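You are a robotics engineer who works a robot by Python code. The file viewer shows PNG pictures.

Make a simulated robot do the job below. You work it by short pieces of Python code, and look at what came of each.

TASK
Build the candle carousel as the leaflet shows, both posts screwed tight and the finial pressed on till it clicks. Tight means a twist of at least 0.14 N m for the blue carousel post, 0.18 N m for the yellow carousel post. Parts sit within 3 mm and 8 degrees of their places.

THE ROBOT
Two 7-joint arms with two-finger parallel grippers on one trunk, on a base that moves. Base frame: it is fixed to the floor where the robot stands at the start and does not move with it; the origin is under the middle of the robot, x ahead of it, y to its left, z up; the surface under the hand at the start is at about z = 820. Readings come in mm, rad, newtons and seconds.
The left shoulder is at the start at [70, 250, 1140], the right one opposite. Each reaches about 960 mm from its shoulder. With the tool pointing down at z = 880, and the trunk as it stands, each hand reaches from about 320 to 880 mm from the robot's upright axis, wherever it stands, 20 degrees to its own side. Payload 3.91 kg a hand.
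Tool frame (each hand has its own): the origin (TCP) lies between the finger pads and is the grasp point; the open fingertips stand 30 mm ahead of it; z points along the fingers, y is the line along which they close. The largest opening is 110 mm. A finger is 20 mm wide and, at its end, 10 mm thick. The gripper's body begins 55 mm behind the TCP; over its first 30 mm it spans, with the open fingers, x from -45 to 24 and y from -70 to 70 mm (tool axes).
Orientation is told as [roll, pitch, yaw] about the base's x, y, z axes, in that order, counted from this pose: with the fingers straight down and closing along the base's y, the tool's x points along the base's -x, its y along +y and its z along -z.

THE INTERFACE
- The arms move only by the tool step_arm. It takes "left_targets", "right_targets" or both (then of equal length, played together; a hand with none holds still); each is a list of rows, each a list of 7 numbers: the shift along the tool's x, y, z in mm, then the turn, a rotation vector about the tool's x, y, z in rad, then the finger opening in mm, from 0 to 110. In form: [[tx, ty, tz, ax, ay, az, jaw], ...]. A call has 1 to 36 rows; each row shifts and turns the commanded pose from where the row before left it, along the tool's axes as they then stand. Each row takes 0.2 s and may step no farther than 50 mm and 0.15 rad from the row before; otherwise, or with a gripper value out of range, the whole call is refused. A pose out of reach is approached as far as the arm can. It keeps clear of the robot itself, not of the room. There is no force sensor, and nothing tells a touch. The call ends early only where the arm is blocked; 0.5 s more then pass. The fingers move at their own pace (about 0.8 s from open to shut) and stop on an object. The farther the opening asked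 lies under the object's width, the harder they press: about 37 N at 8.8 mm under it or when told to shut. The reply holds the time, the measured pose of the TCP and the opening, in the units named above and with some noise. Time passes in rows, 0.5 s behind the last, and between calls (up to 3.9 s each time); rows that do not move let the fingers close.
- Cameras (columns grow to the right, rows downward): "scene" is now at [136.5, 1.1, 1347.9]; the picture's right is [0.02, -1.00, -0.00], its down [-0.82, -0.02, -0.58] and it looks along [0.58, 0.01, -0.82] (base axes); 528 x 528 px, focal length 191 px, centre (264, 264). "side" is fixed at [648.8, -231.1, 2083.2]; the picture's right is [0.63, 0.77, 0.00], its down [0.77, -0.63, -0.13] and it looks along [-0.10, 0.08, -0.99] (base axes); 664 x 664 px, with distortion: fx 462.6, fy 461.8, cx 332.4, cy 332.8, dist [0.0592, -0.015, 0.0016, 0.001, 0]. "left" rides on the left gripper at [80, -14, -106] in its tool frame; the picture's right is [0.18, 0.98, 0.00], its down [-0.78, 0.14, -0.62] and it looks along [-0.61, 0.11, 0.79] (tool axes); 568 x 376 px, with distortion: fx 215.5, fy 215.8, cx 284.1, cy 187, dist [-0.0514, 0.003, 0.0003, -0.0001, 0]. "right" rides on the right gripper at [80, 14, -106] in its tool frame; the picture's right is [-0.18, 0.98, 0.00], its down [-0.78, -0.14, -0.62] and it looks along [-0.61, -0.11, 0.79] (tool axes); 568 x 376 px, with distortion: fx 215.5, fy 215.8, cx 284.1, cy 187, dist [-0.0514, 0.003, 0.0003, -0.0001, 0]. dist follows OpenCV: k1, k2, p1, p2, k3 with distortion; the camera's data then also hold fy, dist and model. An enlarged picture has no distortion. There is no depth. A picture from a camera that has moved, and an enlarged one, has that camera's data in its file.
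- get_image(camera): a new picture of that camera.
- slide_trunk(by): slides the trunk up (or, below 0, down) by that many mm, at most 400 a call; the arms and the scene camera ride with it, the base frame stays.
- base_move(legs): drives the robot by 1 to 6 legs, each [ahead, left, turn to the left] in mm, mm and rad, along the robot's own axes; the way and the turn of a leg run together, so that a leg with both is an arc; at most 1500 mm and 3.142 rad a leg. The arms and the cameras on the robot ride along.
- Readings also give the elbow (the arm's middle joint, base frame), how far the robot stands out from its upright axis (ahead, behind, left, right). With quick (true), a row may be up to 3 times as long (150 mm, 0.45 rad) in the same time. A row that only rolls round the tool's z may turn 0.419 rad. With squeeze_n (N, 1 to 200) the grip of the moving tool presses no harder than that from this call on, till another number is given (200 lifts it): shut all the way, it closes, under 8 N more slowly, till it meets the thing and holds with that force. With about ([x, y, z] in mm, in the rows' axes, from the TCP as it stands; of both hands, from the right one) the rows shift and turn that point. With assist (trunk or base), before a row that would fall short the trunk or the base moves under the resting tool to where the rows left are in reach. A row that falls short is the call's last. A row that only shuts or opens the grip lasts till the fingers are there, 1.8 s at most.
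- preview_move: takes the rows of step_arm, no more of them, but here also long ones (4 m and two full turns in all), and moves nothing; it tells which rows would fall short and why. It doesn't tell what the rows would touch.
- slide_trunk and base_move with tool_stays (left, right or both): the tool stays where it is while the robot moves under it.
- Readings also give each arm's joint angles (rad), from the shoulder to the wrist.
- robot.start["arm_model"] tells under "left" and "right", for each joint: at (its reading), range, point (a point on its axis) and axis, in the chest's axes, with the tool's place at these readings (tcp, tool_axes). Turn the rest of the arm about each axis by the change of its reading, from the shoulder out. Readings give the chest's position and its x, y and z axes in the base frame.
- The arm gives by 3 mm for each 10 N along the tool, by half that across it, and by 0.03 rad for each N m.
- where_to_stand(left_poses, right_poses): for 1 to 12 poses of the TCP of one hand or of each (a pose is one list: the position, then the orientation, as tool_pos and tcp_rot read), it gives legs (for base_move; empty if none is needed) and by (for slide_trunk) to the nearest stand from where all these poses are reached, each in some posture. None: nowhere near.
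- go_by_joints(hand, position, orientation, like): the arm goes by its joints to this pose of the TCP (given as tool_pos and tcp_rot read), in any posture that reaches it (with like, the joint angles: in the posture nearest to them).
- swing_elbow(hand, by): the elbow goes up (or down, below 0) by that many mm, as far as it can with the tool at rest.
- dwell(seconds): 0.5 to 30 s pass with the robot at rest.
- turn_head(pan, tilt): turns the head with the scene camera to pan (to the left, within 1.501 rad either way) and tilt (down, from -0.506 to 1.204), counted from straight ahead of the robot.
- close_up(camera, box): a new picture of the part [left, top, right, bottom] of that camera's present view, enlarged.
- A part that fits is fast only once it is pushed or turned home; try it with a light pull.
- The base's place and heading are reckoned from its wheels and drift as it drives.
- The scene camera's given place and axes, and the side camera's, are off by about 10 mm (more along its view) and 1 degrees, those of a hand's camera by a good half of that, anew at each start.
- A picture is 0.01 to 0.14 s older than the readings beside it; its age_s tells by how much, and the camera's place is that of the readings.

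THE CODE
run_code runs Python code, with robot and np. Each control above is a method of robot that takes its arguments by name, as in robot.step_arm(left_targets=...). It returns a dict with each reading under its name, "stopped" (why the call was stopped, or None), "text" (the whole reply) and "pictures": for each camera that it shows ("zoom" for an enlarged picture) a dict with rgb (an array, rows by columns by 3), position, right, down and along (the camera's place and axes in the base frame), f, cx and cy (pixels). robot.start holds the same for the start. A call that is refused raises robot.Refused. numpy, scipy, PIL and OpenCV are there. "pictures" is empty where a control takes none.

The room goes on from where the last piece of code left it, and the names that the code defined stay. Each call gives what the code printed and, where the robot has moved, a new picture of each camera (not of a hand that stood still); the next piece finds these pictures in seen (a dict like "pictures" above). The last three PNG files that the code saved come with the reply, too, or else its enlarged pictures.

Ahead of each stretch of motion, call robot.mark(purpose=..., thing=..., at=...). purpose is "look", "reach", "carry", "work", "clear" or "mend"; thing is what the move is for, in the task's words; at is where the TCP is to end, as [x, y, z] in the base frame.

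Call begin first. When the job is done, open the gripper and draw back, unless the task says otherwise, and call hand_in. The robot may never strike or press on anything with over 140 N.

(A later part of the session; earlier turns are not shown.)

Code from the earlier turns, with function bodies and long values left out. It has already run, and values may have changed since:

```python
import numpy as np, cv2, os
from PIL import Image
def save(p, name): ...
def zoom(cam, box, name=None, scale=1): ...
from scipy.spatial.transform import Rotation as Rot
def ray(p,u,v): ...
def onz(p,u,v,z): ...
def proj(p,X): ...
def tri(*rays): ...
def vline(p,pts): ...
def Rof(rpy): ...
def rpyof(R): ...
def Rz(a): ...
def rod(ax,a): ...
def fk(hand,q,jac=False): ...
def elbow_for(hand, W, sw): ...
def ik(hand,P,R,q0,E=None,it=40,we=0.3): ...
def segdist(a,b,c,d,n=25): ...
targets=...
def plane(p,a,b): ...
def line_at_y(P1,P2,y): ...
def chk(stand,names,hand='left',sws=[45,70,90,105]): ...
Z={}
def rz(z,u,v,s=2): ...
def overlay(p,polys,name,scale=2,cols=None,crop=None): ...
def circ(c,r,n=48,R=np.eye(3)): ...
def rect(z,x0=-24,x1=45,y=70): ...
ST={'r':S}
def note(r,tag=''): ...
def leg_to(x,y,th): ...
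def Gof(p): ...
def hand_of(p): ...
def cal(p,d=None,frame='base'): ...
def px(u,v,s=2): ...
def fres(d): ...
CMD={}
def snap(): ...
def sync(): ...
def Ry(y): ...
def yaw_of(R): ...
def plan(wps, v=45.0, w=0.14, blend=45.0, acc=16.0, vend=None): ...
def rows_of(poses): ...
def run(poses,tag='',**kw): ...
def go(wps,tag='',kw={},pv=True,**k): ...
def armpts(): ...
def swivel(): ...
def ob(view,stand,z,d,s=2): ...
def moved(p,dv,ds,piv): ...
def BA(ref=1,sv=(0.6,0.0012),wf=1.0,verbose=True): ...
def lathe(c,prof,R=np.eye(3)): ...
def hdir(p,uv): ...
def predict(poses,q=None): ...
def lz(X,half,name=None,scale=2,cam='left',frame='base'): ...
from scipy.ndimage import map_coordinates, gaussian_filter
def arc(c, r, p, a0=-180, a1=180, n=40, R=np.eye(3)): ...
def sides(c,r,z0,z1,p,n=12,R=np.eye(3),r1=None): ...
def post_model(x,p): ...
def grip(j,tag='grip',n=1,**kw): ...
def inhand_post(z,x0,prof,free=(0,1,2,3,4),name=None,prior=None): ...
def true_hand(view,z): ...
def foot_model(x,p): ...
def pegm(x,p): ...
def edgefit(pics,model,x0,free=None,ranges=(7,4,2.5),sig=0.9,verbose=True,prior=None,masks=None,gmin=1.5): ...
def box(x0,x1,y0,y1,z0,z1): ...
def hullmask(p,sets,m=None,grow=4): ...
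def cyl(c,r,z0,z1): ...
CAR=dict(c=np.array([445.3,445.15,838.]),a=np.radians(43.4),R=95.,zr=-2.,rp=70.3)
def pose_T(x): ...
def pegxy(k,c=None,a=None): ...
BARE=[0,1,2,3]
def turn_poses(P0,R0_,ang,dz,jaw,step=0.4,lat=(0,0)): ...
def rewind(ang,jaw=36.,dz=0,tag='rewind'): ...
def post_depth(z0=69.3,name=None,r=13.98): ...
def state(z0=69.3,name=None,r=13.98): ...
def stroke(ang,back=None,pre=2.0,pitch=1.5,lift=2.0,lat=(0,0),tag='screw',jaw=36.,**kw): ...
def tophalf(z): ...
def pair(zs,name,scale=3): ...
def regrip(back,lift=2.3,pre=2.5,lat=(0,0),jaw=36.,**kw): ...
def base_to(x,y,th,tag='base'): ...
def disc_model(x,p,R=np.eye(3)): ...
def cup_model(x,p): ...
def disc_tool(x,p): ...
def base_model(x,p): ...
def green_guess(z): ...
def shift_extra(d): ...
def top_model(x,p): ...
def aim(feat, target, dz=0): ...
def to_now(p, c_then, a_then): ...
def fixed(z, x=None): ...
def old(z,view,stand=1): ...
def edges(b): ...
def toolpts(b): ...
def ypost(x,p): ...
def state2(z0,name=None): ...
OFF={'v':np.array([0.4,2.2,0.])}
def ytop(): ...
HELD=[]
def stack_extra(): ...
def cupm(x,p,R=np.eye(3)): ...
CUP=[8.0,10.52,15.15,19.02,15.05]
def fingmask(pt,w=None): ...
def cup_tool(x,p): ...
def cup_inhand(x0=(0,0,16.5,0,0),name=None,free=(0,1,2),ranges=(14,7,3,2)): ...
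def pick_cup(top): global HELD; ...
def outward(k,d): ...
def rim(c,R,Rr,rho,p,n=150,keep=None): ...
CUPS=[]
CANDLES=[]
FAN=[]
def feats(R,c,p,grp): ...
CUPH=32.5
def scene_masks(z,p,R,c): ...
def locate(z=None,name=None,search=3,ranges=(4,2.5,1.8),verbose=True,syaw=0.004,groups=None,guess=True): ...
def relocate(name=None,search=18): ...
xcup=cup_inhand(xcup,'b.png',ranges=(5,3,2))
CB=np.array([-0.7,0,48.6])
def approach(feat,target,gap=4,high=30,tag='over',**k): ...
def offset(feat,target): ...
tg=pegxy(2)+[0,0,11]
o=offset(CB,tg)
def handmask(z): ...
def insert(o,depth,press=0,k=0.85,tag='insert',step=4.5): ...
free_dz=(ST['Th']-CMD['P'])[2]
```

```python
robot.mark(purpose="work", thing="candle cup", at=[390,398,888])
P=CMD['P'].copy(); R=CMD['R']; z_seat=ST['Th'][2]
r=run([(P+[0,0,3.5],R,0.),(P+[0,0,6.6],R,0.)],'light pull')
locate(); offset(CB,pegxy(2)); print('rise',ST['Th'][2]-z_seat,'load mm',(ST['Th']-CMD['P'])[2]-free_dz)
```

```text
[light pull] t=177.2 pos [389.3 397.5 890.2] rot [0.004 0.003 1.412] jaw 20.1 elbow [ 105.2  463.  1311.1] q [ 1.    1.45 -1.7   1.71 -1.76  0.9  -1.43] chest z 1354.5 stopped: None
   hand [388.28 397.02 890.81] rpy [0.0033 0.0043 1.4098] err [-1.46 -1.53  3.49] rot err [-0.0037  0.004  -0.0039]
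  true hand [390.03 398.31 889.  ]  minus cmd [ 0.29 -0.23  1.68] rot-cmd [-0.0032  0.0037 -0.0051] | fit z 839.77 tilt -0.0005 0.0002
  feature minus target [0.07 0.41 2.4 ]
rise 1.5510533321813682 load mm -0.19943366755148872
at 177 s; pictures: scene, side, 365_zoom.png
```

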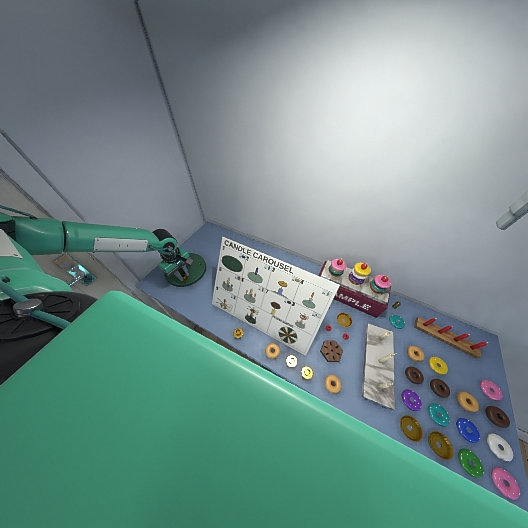

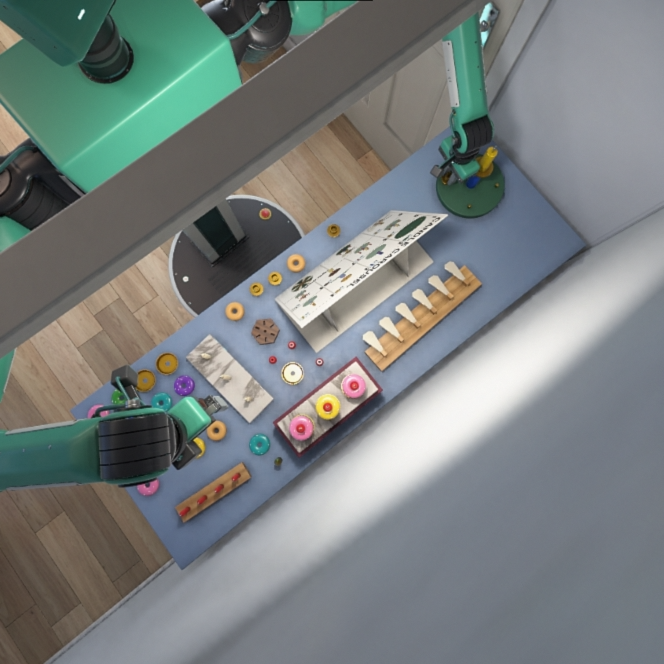

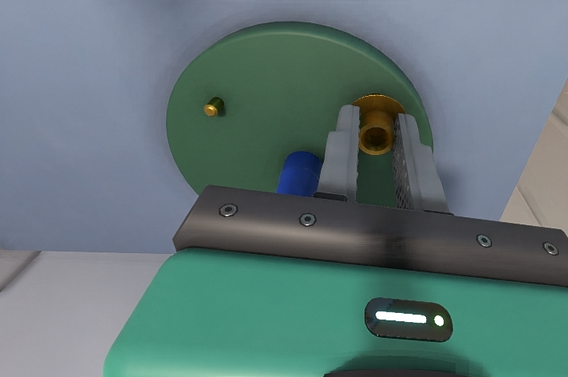

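```python
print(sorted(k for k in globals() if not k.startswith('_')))
print(targets)
for c in ['left','scene','side']:
    r=robot.get_image(camera=c); p=r['pictures'][c]
    Image.fromarray(cv2.resize(p['rgb'],None,fx=2,fy=2,interpolation=cv2.INTER_CUBIC)).save(c+'.png')
print(r['text'])
```

```text
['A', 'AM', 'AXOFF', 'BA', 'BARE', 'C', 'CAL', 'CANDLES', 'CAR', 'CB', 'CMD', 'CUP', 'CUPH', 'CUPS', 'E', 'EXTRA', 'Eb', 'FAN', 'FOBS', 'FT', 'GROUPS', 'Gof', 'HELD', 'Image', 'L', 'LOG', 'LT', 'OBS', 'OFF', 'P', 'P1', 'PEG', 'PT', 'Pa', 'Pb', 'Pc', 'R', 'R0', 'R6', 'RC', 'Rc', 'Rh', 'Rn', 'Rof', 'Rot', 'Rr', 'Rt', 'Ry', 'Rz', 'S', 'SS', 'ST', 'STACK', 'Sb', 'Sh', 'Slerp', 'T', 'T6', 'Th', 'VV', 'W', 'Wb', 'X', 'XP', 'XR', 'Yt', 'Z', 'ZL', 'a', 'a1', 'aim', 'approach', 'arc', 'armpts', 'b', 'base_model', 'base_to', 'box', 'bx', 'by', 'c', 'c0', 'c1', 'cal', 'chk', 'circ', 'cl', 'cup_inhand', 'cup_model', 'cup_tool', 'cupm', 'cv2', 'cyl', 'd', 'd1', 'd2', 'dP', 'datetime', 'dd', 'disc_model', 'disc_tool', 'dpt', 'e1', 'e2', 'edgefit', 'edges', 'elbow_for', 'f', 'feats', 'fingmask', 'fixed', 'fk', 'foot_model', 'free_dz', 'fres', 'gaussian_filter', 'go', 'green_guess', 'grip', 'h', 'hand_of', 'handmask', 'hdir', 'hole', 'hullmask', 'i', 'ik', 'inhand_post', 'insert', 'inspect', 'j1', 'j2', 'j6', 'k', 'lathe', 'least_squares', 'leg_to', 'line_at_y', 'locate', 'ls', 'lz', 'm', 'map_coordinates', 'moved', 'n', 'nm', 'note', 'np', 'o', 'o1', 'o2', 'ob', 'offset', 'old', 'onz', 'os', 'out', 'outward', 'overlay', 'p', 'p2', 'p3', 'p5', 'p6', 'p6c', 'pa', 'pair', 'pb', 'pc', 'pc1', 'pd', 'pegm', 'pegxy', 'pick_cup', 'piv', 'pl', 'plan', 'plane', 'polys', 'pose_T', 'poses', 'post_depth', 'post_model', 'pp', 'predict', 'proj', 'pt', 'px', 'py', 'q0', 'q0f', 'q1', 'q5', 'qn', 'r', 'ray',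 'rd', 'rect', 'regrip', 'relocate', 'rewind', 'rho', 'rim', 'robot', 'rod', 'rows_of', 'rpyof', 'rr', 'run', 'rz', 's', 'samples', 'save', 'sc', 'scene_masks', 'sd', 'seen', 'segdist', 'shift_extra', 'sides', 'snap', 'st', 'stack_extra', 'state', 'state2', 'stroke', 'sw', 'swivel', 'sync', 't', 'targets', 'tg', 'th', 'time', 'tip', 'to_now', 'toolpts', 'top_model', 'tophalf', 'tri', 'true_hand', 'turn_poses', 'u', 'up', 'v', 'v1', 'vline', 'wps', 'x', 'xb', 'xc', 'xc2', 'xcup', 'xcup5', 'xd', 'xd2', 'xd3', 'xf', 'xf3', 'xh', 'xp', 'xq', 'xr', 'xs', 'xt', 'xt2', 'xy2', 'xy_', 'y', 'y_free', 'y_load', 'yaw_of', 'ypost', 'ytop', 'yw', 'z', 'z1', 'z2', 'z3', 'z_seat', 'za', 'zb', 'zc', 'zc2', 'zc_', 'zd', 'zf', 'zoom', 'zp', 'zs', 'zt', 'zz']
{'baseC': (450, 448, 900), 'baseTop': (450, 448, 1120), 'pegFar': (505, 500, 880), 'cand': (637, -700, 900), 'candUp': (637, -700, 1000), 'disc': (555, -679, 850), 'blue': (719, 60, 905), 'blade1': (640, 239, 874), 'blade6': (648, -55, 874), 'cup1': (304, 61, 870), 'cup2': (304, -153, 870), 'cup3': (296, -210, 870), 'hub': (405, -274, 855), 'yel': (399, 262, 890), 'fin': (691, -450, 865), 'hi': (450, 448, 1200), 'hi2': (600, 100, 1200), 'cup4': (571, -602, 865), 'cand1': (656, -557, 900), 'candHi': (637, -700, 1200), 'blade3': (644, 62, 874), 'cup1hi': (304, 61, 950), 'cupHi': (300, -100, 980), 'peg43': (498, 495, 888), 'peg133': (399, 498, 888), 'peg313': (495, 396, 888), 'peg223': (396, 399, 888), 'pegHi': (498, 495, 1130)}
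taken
at 177 s; pictures: left.png, scene.png, side.png
```

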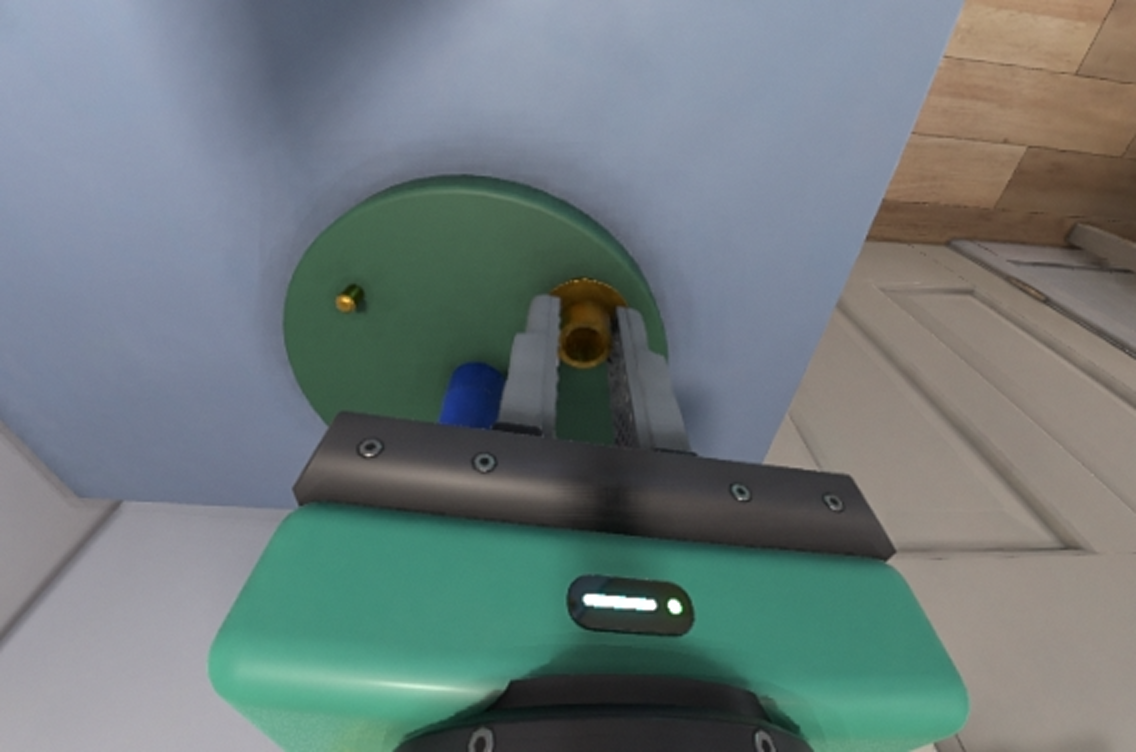

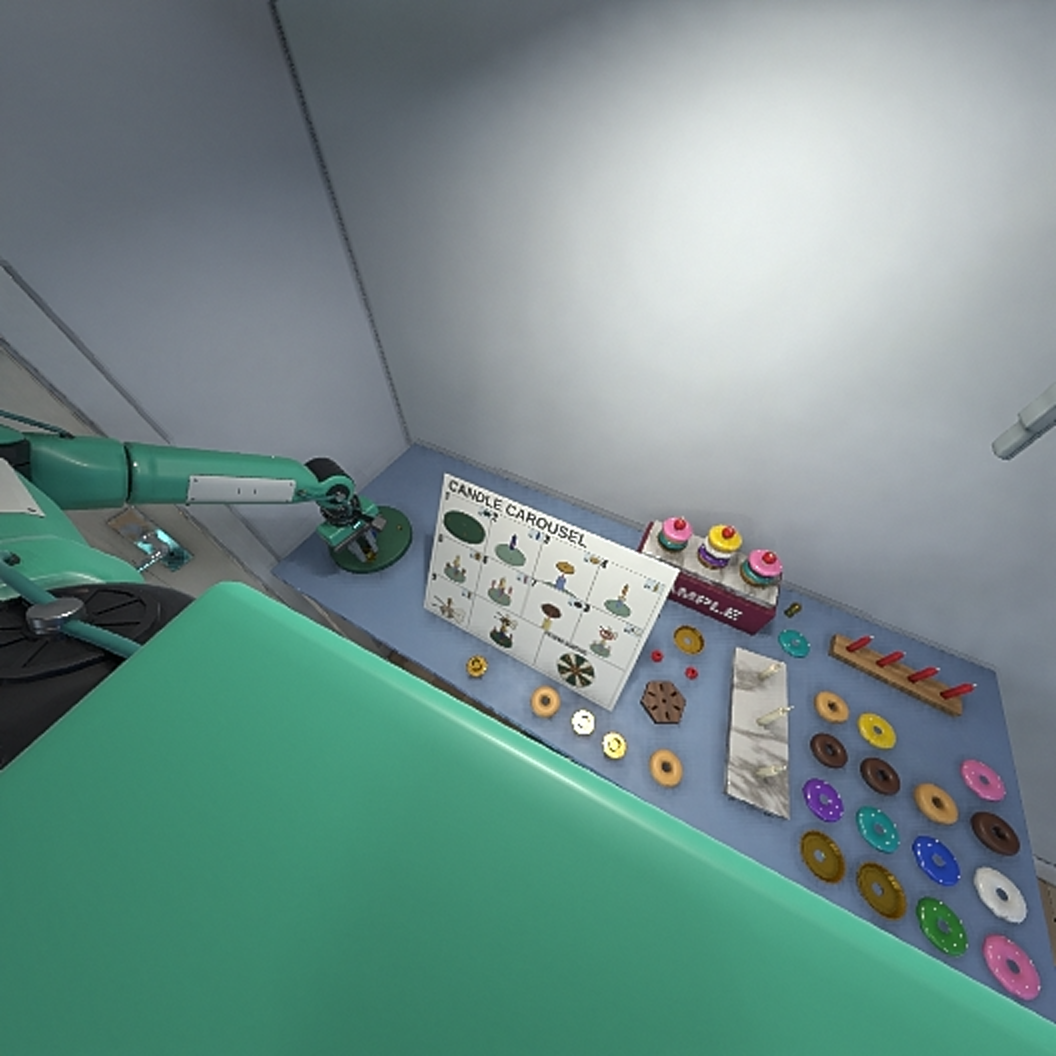

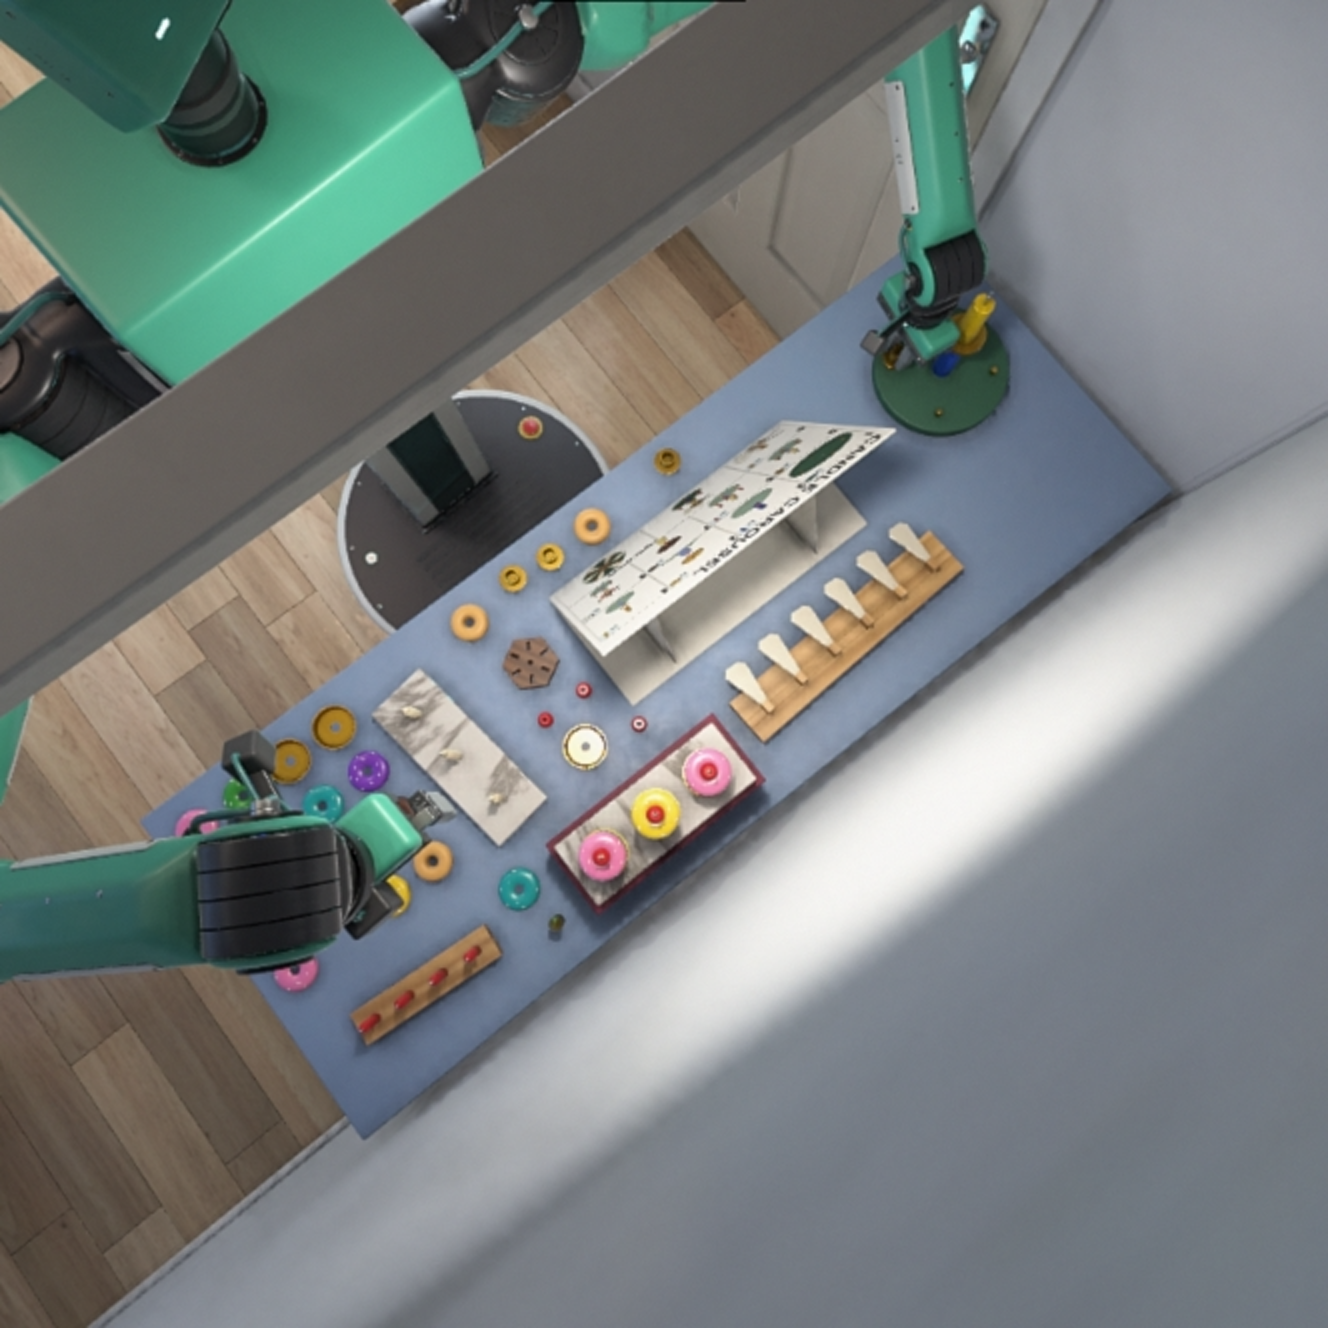

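```python
print(list(Z.keys()))
z=zoom('scene',[205,230,345,365],'a.png',2)
```

```text
['l_yel', 'l_base', 'r_blades', 'r_blue', 'r_far', 's_blades', 'fingL', 'fingR', 'fingAll', 'v1_base', 'v1_rack', 'v2_rack', 'v2_f', 'v2_blue', 'v3_blue', 'v3_rack', 'v4_blue', 'v5_base', 'v5_b1', 'v5_yel', 'v5_tc', 'v6_base', 'v6_c', 'v7', 'v9', 'foot3', 'top3', 'side3', 'f1_a', 'f1_fin', 'f1_side', 'f2_a', 'f2_disc', 'f2_cup', 'f2_cand', 'f3', 'f3_all', 'f4', 'f5', 'f6', 'f6_cand', 'd1', 'y1', 'y1_Th', 'y2', 'yp', 'yp_fixed', 'g1_fin', 'c4', 'g2_fin', 'g3_fin']
at 177 s; pictures: a.png
```

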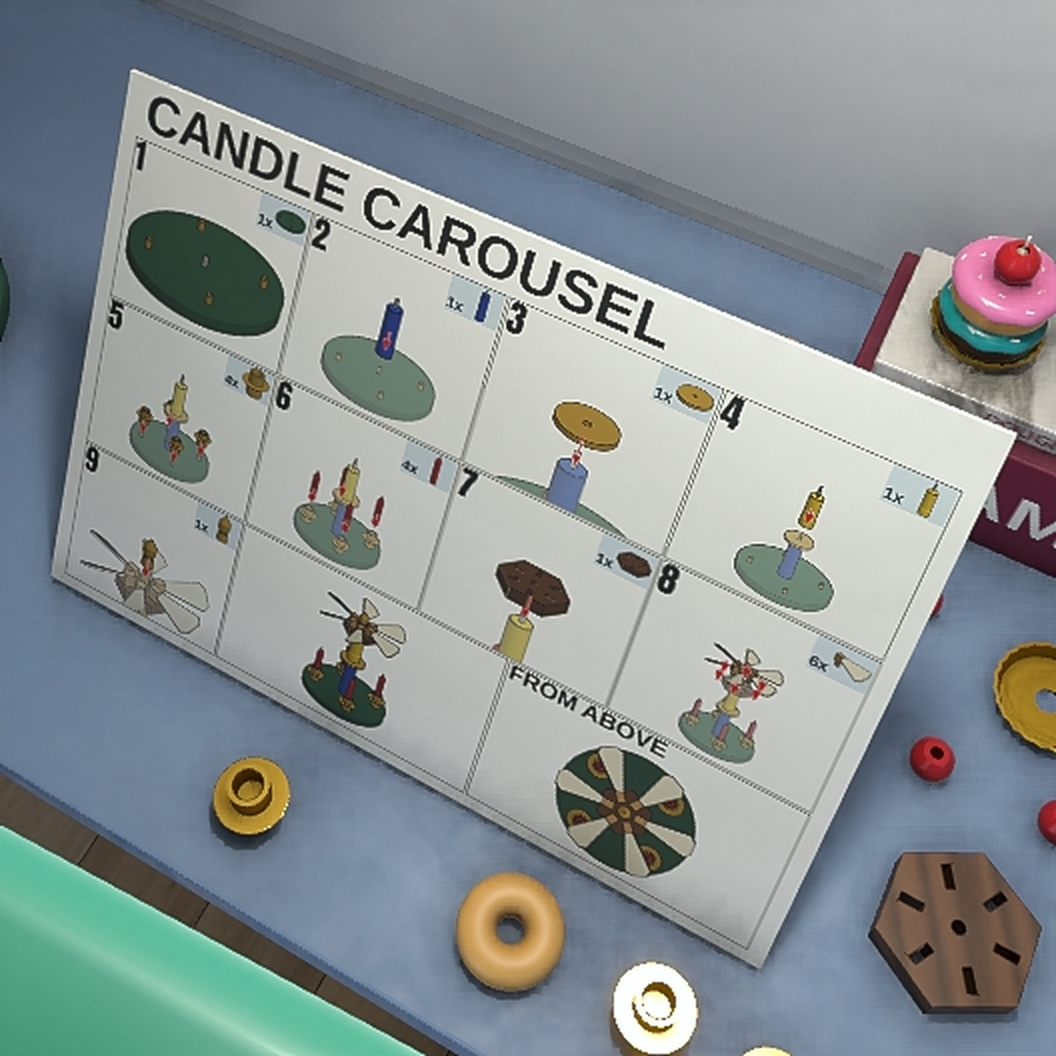

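```python
P0=CMD['P'].copy(); R=CMD['R']
robot.mark(purpose='work',thing='candle cup',at=[float(v) for v in P0+[0,0,-2]])
run([(P0+[0,0,-d],R,0) for d in (2,5,8.5,11.5,11.5)],'press cup')
locate(name='b.png'); x=cup_inhand((-0.7,0,16.1,0,0),name='a.png',ranges=(6,3,2))
print('cup top z',(ST['Th']+ST['Rt']@x[:3])[2]-838)
```

```text
[press cup] t=178.3 pos [389.9 396.5 889.2] rot [ 0.002 -0.004  1.414] jaw 20.1 elbow [ 106.1  463.3 1312.2] q [ 1.    1.44 -1.7   1.7  -1.77  0.9  -1.43] chest z 1355.3 stopped: None
   hand [388.38 396.64 888.78] rpy [-0.0002 -0.0022  1.412 ] err [-1.36 -1.91 12.96] rot err [ 0.0022 -0.0005 -0.0017]
  true hand [389.78 398.24 887.7 ]  minus cmd [ 0.04 -0.3  11.88] rot-cmd [ 0.0025 -0.0004 -0.0039] | fit z 839.06 tilt -0.0004 -0.0001
fit [-0.4962 -0.09   15.6526  0.      0.    ] median px 0.17 n 94/148
cup top z 34.047875923000106
at 178 s; pictures: scene, side, b.png, a.png
```

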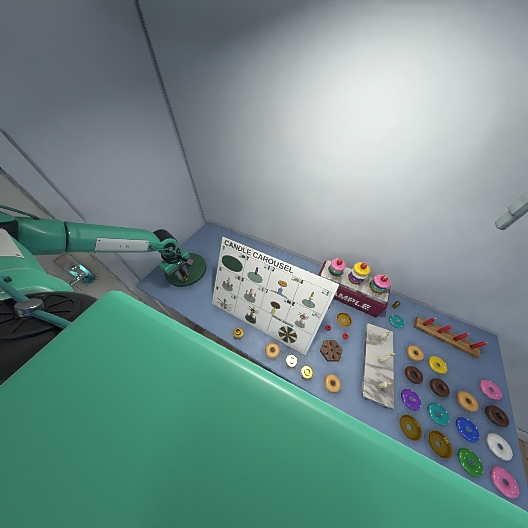

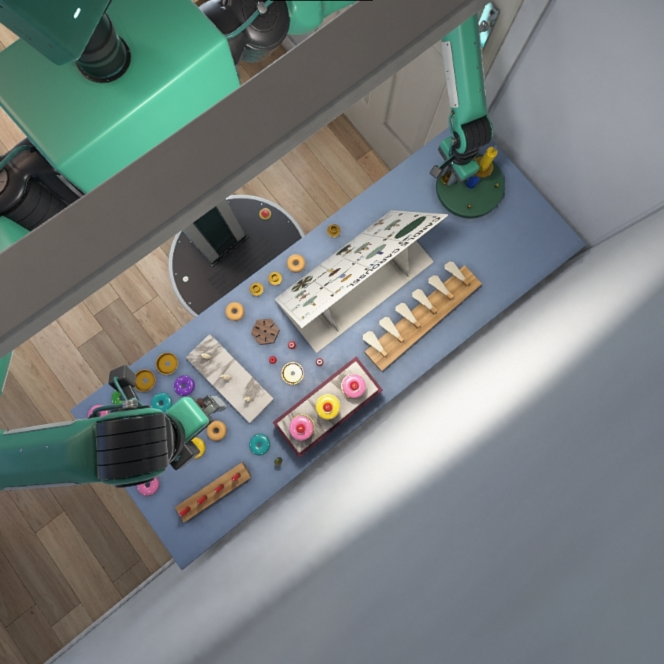

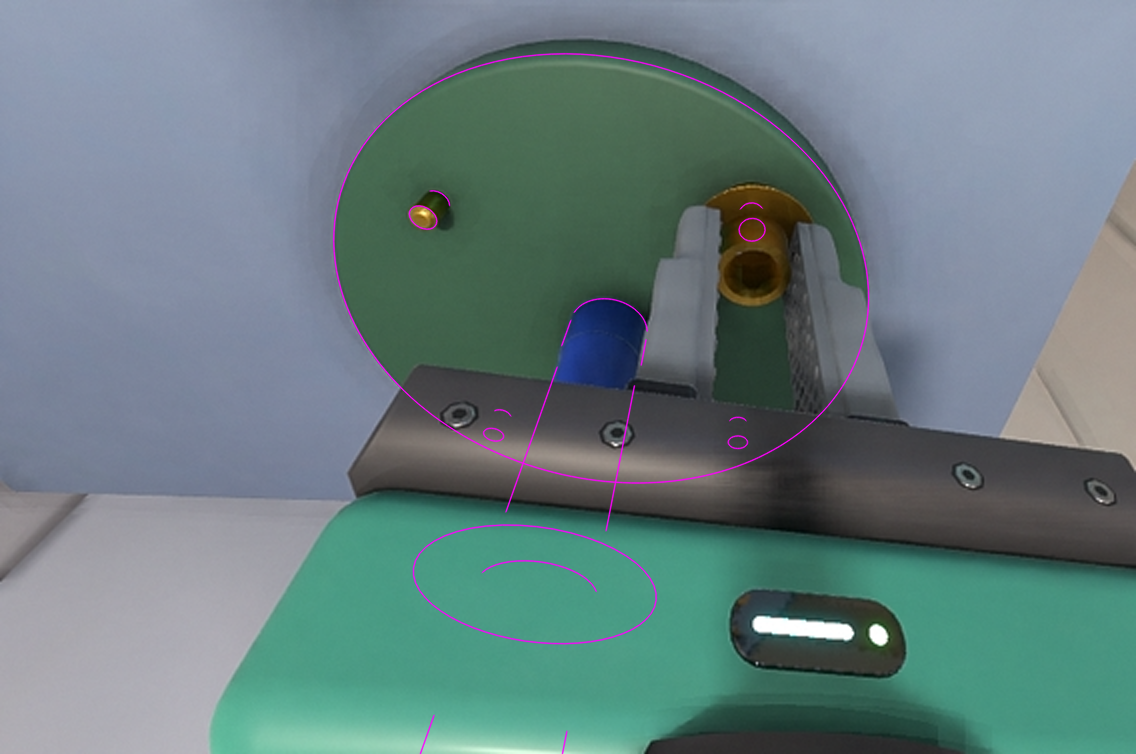

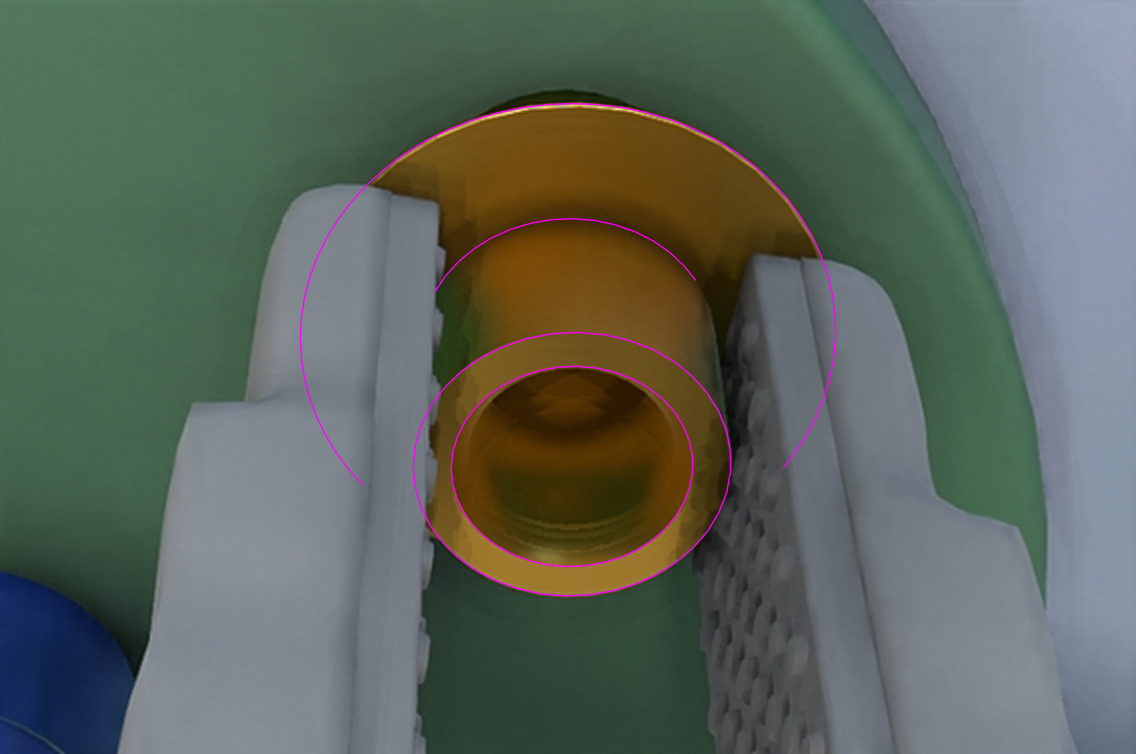

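```python
run([(P0+[0,0,-d],R,0) for d in (6,2,-0.5)],'light pull')
locate(); x=cup_inhand((-0.7,0,16.1,0,0),name='a.png',ranges=(6,3,2))
print('cup top z',(ST['Th']+ST['Rt']@x[:3])[2]-838)
```

```text
[light pull] t=179.1 pos [390.2 396.5 889.3] rot [0.007 0.001 1.411] jaw 20.1 elbow [ 104.6  465.6 1316.1] q [ 1.    1.44 -1.69  1.7  -1.76  0.91 -1.43] chest z 1354.6 stopped: None
   hand [389.36 397.57 889.02] rpy [0.0053 0.0032 1.4091] err [-0.39 -0.98  1.2 ] rot err [-0.0023  0.0057 -0.0047]
  true hand [390.19 398.26 887.62]  minus cmd [ 0.45 -0.28 -0.2 ] rot-cmd [-0.0018  0.0056 -0.0057] | fit z 839.37 tilt -0.0005 0.0002
fit [-0.4999 -0.0842 15.6293  0.      0.    ] median px 0.19 n 94/148
cup top z 33.98640169776729
at 179 s; pictures: scene, side, a.png
```

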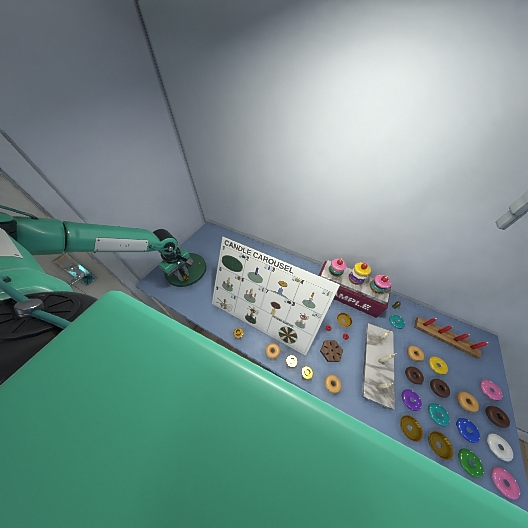

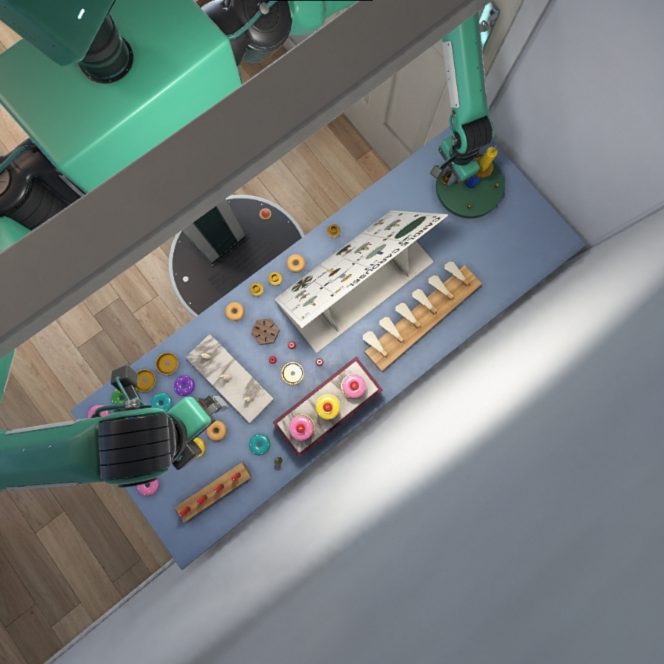

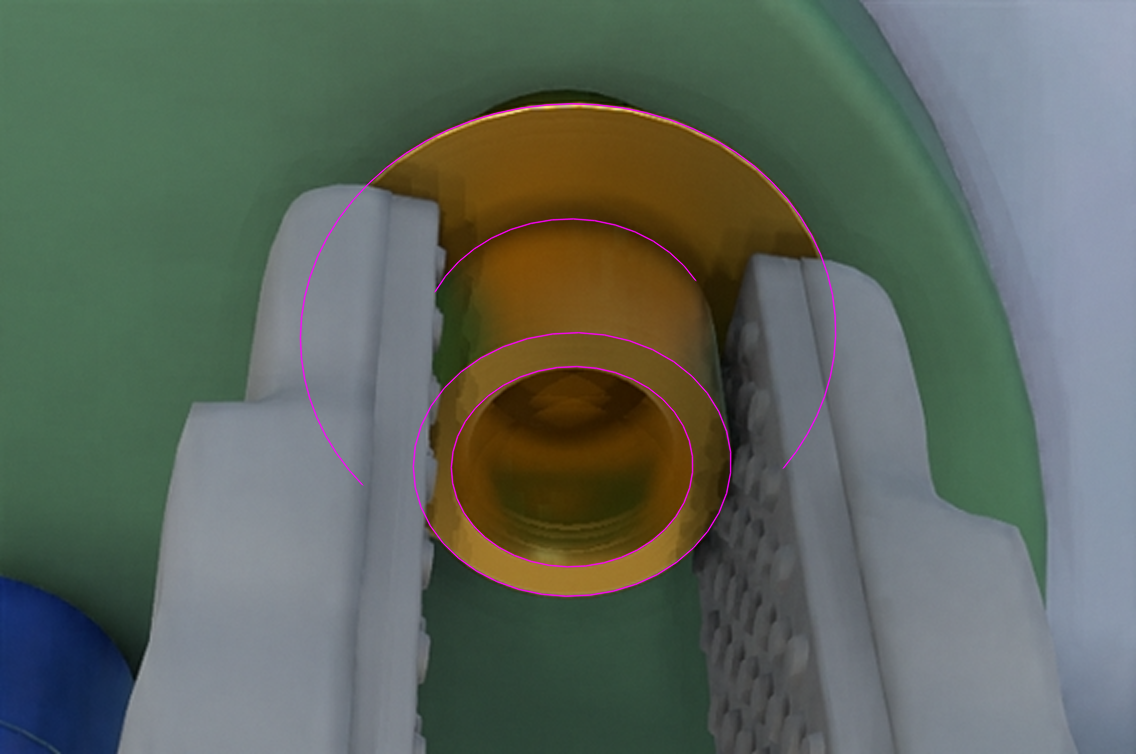

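```python
run([(P0+[0,0,3.0],R,0)],'light pull')
locate(); x=cup_inhand((-0.7,0,16.1,0,0),name='a.png',ranges=(6,3,2))
print('cup top z',(ST['Th']+ST['Rt']@x[:3])[2]-838)
```

```text
[light pull] t=179.6 pos [388.1 397.5 892.4] rot [0.007 0.001 1.411] jaw 20.1 elbow [ 105.2  463.2 1312.5] q [ 1.    1.45 -1.69  1.71 -1.76  0.91 -1.43] chest z 1354.9 stopped: None
   hand [388.49 397.15 892.61] rpy [0.0058 0.0034 1.4105] err [-1.26 -1.4   2.29] rot err [-0.0025  0.0063 -0.0033]
  true hand [390.17 397.98 891.2 ]  minus cmd [ 0.42 -0.56  0.88] rot-cmd [-0.0021  0.0056 -0.0039] | fit z 839.36 tilt -0.0004 0.0006
fit [-0.5071 -0.0884 15.643   0.      0.    ] median px 0.21 n 93/148
cup top z 37.55454353368634
at 180 s; pictures: scene, left, side, a.png
```

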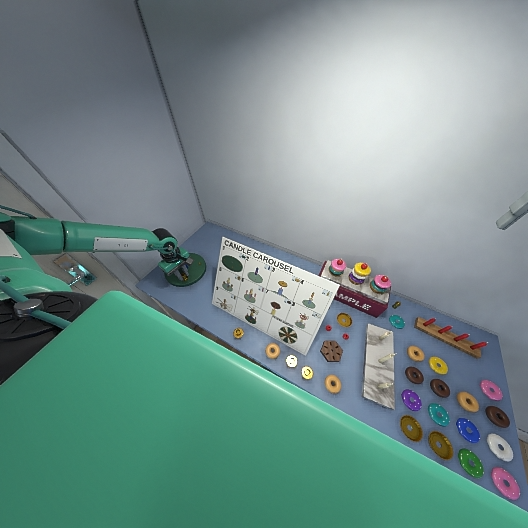

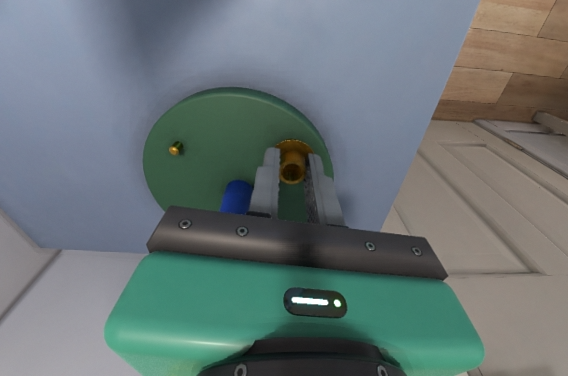

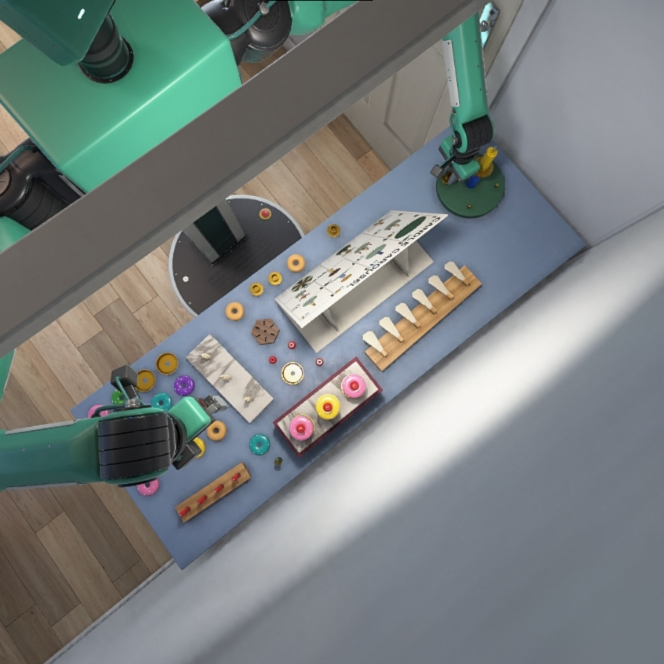

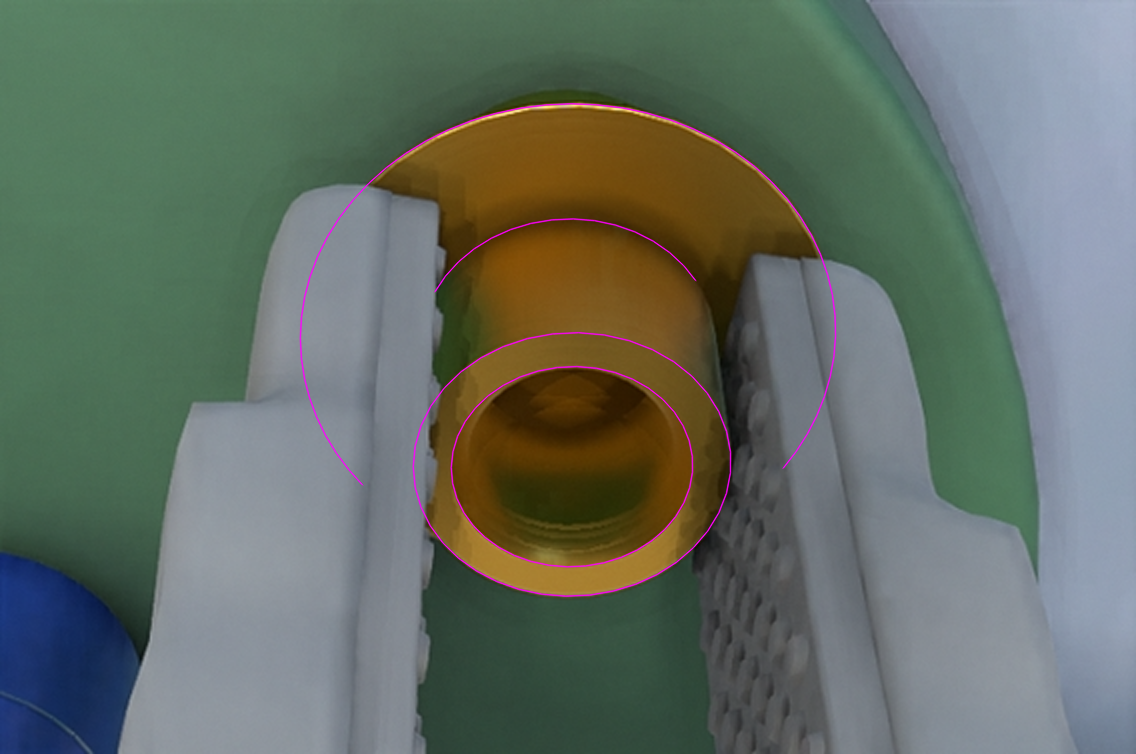

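```python
def gridbox(x0,x1,y0,y1,z0,z1,s=8):
    g=[np.linspace(a,b,max(2,int(np.ceil((b-a)/s))+1)) for a,b in((x0,x1),(y0,y1),(z0,z1))]
    G=np.stack(np.meshgrid(*g,indexing='ij'),-1).reshape(-1,3); on=np.zeros(len(G),bool)
    for i in range(3): on|=(G[:,i]==g[i][0])|(G[:,i]==g[i][-1])
    return G[on]
def gridcyl(c,r,z0,z1,s=8): return np.concatenate([circ([c[0],c[1],z],r,max(8,int(6.3*r/s))) for z in np.linspace(z0,z1,max(2,int(abs(z1-z0)/s)+1))])
HB={'body':gridbox(-24,24,-57,57,-140,-55),'box':gridbox(-45,-22,-17,17,-120,-55),'cam':np.r_[gridbox(65,109,-42,2,-139,-95),gridbox(24,70,-30,10,-150,-115)],'wrist':gridcyl([0,0],46,-235,-140,12)}
def handparts(j):
    w=j/2; d=dict(HB); d['fing']=np.concatenate([gridbox(-10,10,w,w+10,5,30,5),gridbox(-10,10,-w-10,-w,5,30,5),gridbox(-10,10,w,w+17,-55,5,6),gridbox(-10,10,-w-17,-w,-55,5,6)])
    if HELD: d['held']=np.concatenate(HELD)
    return d
def sd_cyl(X,c,r,z0,z1):
    a=np.hypot(X[:,0]-c[0],X[:,1]-c[1])-r; b=np.maximum(z0-X[:,2],X[:,2]-z1); return np.hypot(np.maximum(a,0),np.maximum(b,0))+np.minimum(np.maximum(a,b),0)
def sd_box(X,c,h,R=np.eye(3)):
    q=np.abs((X-c)@R)-h; return np.linalg.norm(np.maximum(q,0),axis=1)+np.minimum(q.max(1),0)
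ENV={}
def envs():
    c=CAR['c']; a=np.arctan(0.597); RL=np.array([[np.cos(a),0,np.sin(a)],[0,1,0],[-np.sin(a),0,np.cos(a)]])
    e={'leaflet':lambda X:sd_box(X,np.array([431.,13,958]),np.array([5,215,157]),RL),'wallL':lambda X:625-X[:,1],'wallB':lambda X:775-X[:,0],
       'post':lambda X:np.minimum.reduce([sd_cyl(X,c,14,838,1012),sd_cyl(X,c,28.5,928,937),sd_cyl(X,c,3,1012,1041)])}
    for k in CUPS: e['cup%d'%k]=lambda X,k=k:np.minimum(sd_cyl(X,pegxy(k),10.5,838,872),sd_cyl(X,pegxy(k),19,853,857))
    for k in CANDLES: e['candle%d'%k]=lambda X,k=k:sd_cyl(X,pegxy(k),7,857,CANDTOP)
    e.update(ENV); return e
CANDTOP=935
def clearance(poses,jaw=None,lim=40,skip=()):
    best={}; prev=(CMD['P'],CMD['R'],CMD['jaw']); E=envs()
    for i,(P,R,j) in enumerate(poses):
        for f in(.33,.67,1):
            Pp=prev[0]+(P-prev[0])*f; Rp=Rot.from_rotvec(Rot.from_matrix(R@prev[1].T).as_rotvec()*f).as_matrix()@prev[1]
            for hn,pts in handparts(max(j,ST['r']['left_grip_width'] if HELD else 0) if jaw is None else jaw).items():
                X=Pp+pts@Rp.T
                for en,fn in E.items():
                    if en in skip: continue
                    d=fn(X).min()
                    if d<best.get((hn,en),(1e9,))[0]: best[(hn,en)]=(d,i)
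        prev=(P,R,j)
    print('clearance (%d rows):'%len(poses),'; '.join('%s-%s %.0f@%d'%(k[0],k[1],v[0],v[1]) for k,v in sorted(best.items(),key=lambda t:t[1][0]) if v[0]<lim))
    return min(v[0] for v in best.values())
robot.mark(purpose='carry',thing='candle cup',at=[float(v) for v in P0+[0,0,-1]])
run([(P0+[0,0,-0.5],R,0),(P0+[0,0,-2.5],R,0),(P0+[0,0,-2.5],R,32)],'set down, open')
HELD=[]; BARE.remove(2); CUPS.append(2); CUPH=33.7
locate(name='b.png'); x=cup_inhand((-0.7,0,16.1,0,0),name='a.png',ranges=(6,3,2))
print('cup top',(ST['Th']+ST['Rt']@x[:3])-pegxy(2))
wps=[(CMD['P']+[-6,-6,70],None,None),((335,290,975),np.radians(95),None),((298,61,945),np.radians(130),33)]
poses=plan(wps); clearance(poses); predict(poses)
```

```text
[set down, open] t=180.7 pos [388.6 395.8 889.6] rot [0.007 0.001 1.411] jaw 32.0 elbow [ 109.2  462.8 1315.8] q [ 1.    1.44 -1.69  1.7  -1.77  0.91 -1.43] chest z 1354.7 stopped: None
   hand [388.7  396.2  888.43] rpy [0.0074 0.0022 1.411 ] err [-1.04 -2.34  3.61] rot err [-0.001   0.0076 -0.0027]
  true hand [391.03 397.25 887.84]  minus cmd [ 1.28 -1.3   3.02] rot-cmd [-0.0008  0.007  -0.0062] | fit z 838.55 tilt -0.0002 0.0006
fit [-1.2965  0.9498 15.7396  0.      0.    ] median px 0.18 n 121/148
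cup top [ 0.3   0.23 34.11]
clearance (12 rows): fing-cup2 3@0; box-post 8@0; body-post 9@0; fing-post 19@0; wrist-post 21@0
predict: end q [ 0.92  1.05 -1.68  2.38 -2.29  1.37  0.52] err 0.0 elbow [ 219.21  412.32 1222.88] leaflet clearance end 214 min 194 q7 range -1.43 0.52
at 181 s; pictures: scene, left, side, b.png, a.png
```

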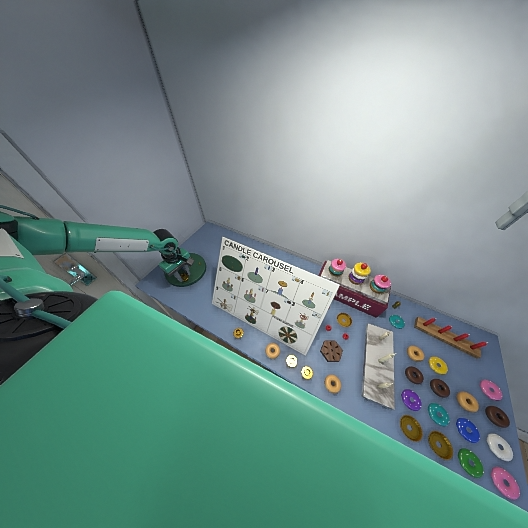

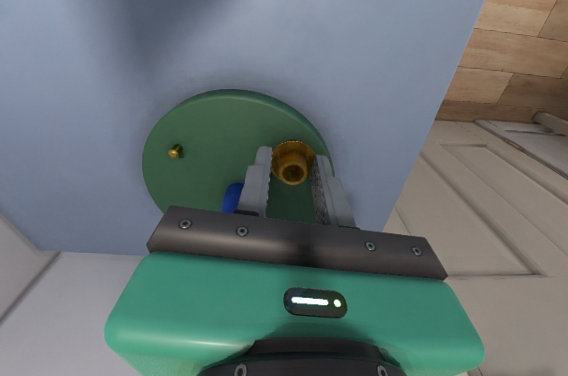

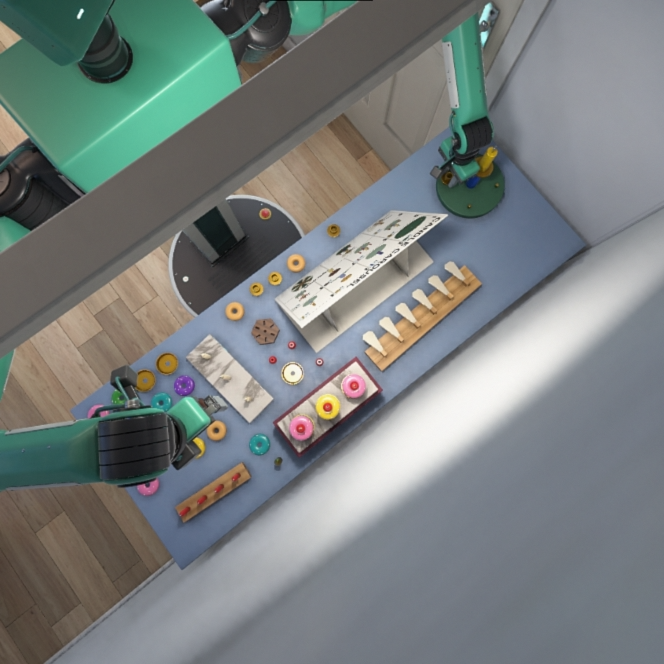

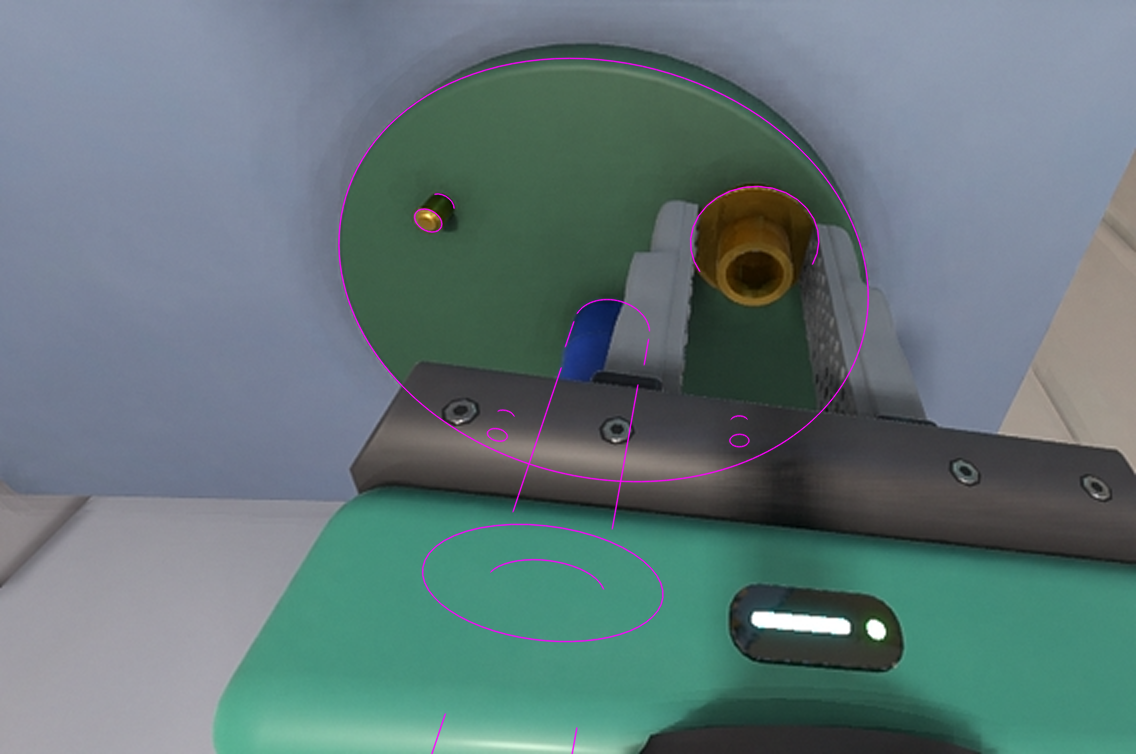

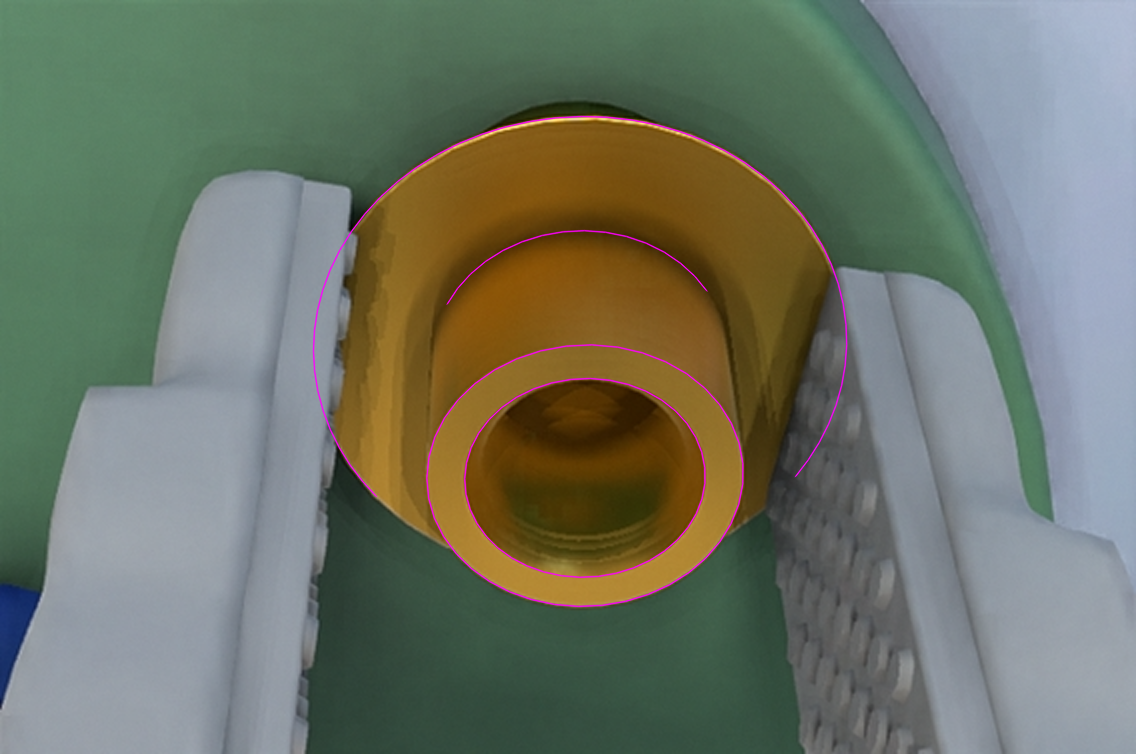

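```python
CUPH=34.0
robot.mark(purpose='reach',thing='candle cup',at=[298,61,870])
go(wps,'hover cup1')
z=lz([298,61,845],45,'a.png')
x=edgefit([cal(z)],cupm,[298,61,853,*CUP],free=(0,1),ranges=(40,20,8,3),masks=[handmask(z)])
x=edgefit([cal(z)],cupm,x,free=(0,1,2),ranges=(5,3,2),masks=[handmask(z)])
overlay(cal(z),cupm(x,cal(z)),'a.png')
```

```text
[hover cup1] t=183.6 pos [296.7  59.7 947.9] rot [ 0.006 -0.003  2.268] jaw 32.0 elbow [ 214.3  412.1 1219.5] q [ 0.9   1.06 -1.65  2.4  -2.29  1.39  0.52] chest z 1353.6 stopped: None
   hand [295.35  60.48 950.58] rpy [ 0.0033 -0.0028  2.2659] err [-2.65 -0.52  5.58] rot err [ 0.      0.0044 -0.003 ]
fit [294.5869  60.9045 853.       8.      10.52    15.15    19.02    15.05  ] median px 0.02 n 146/148
fit [294.7934  60.7582 853.6821   8.      10.52    15.15    19.02    15.05  ] median px 0.01 n 148/148
at 184 s; pictures: scene, left, side, a.png
```

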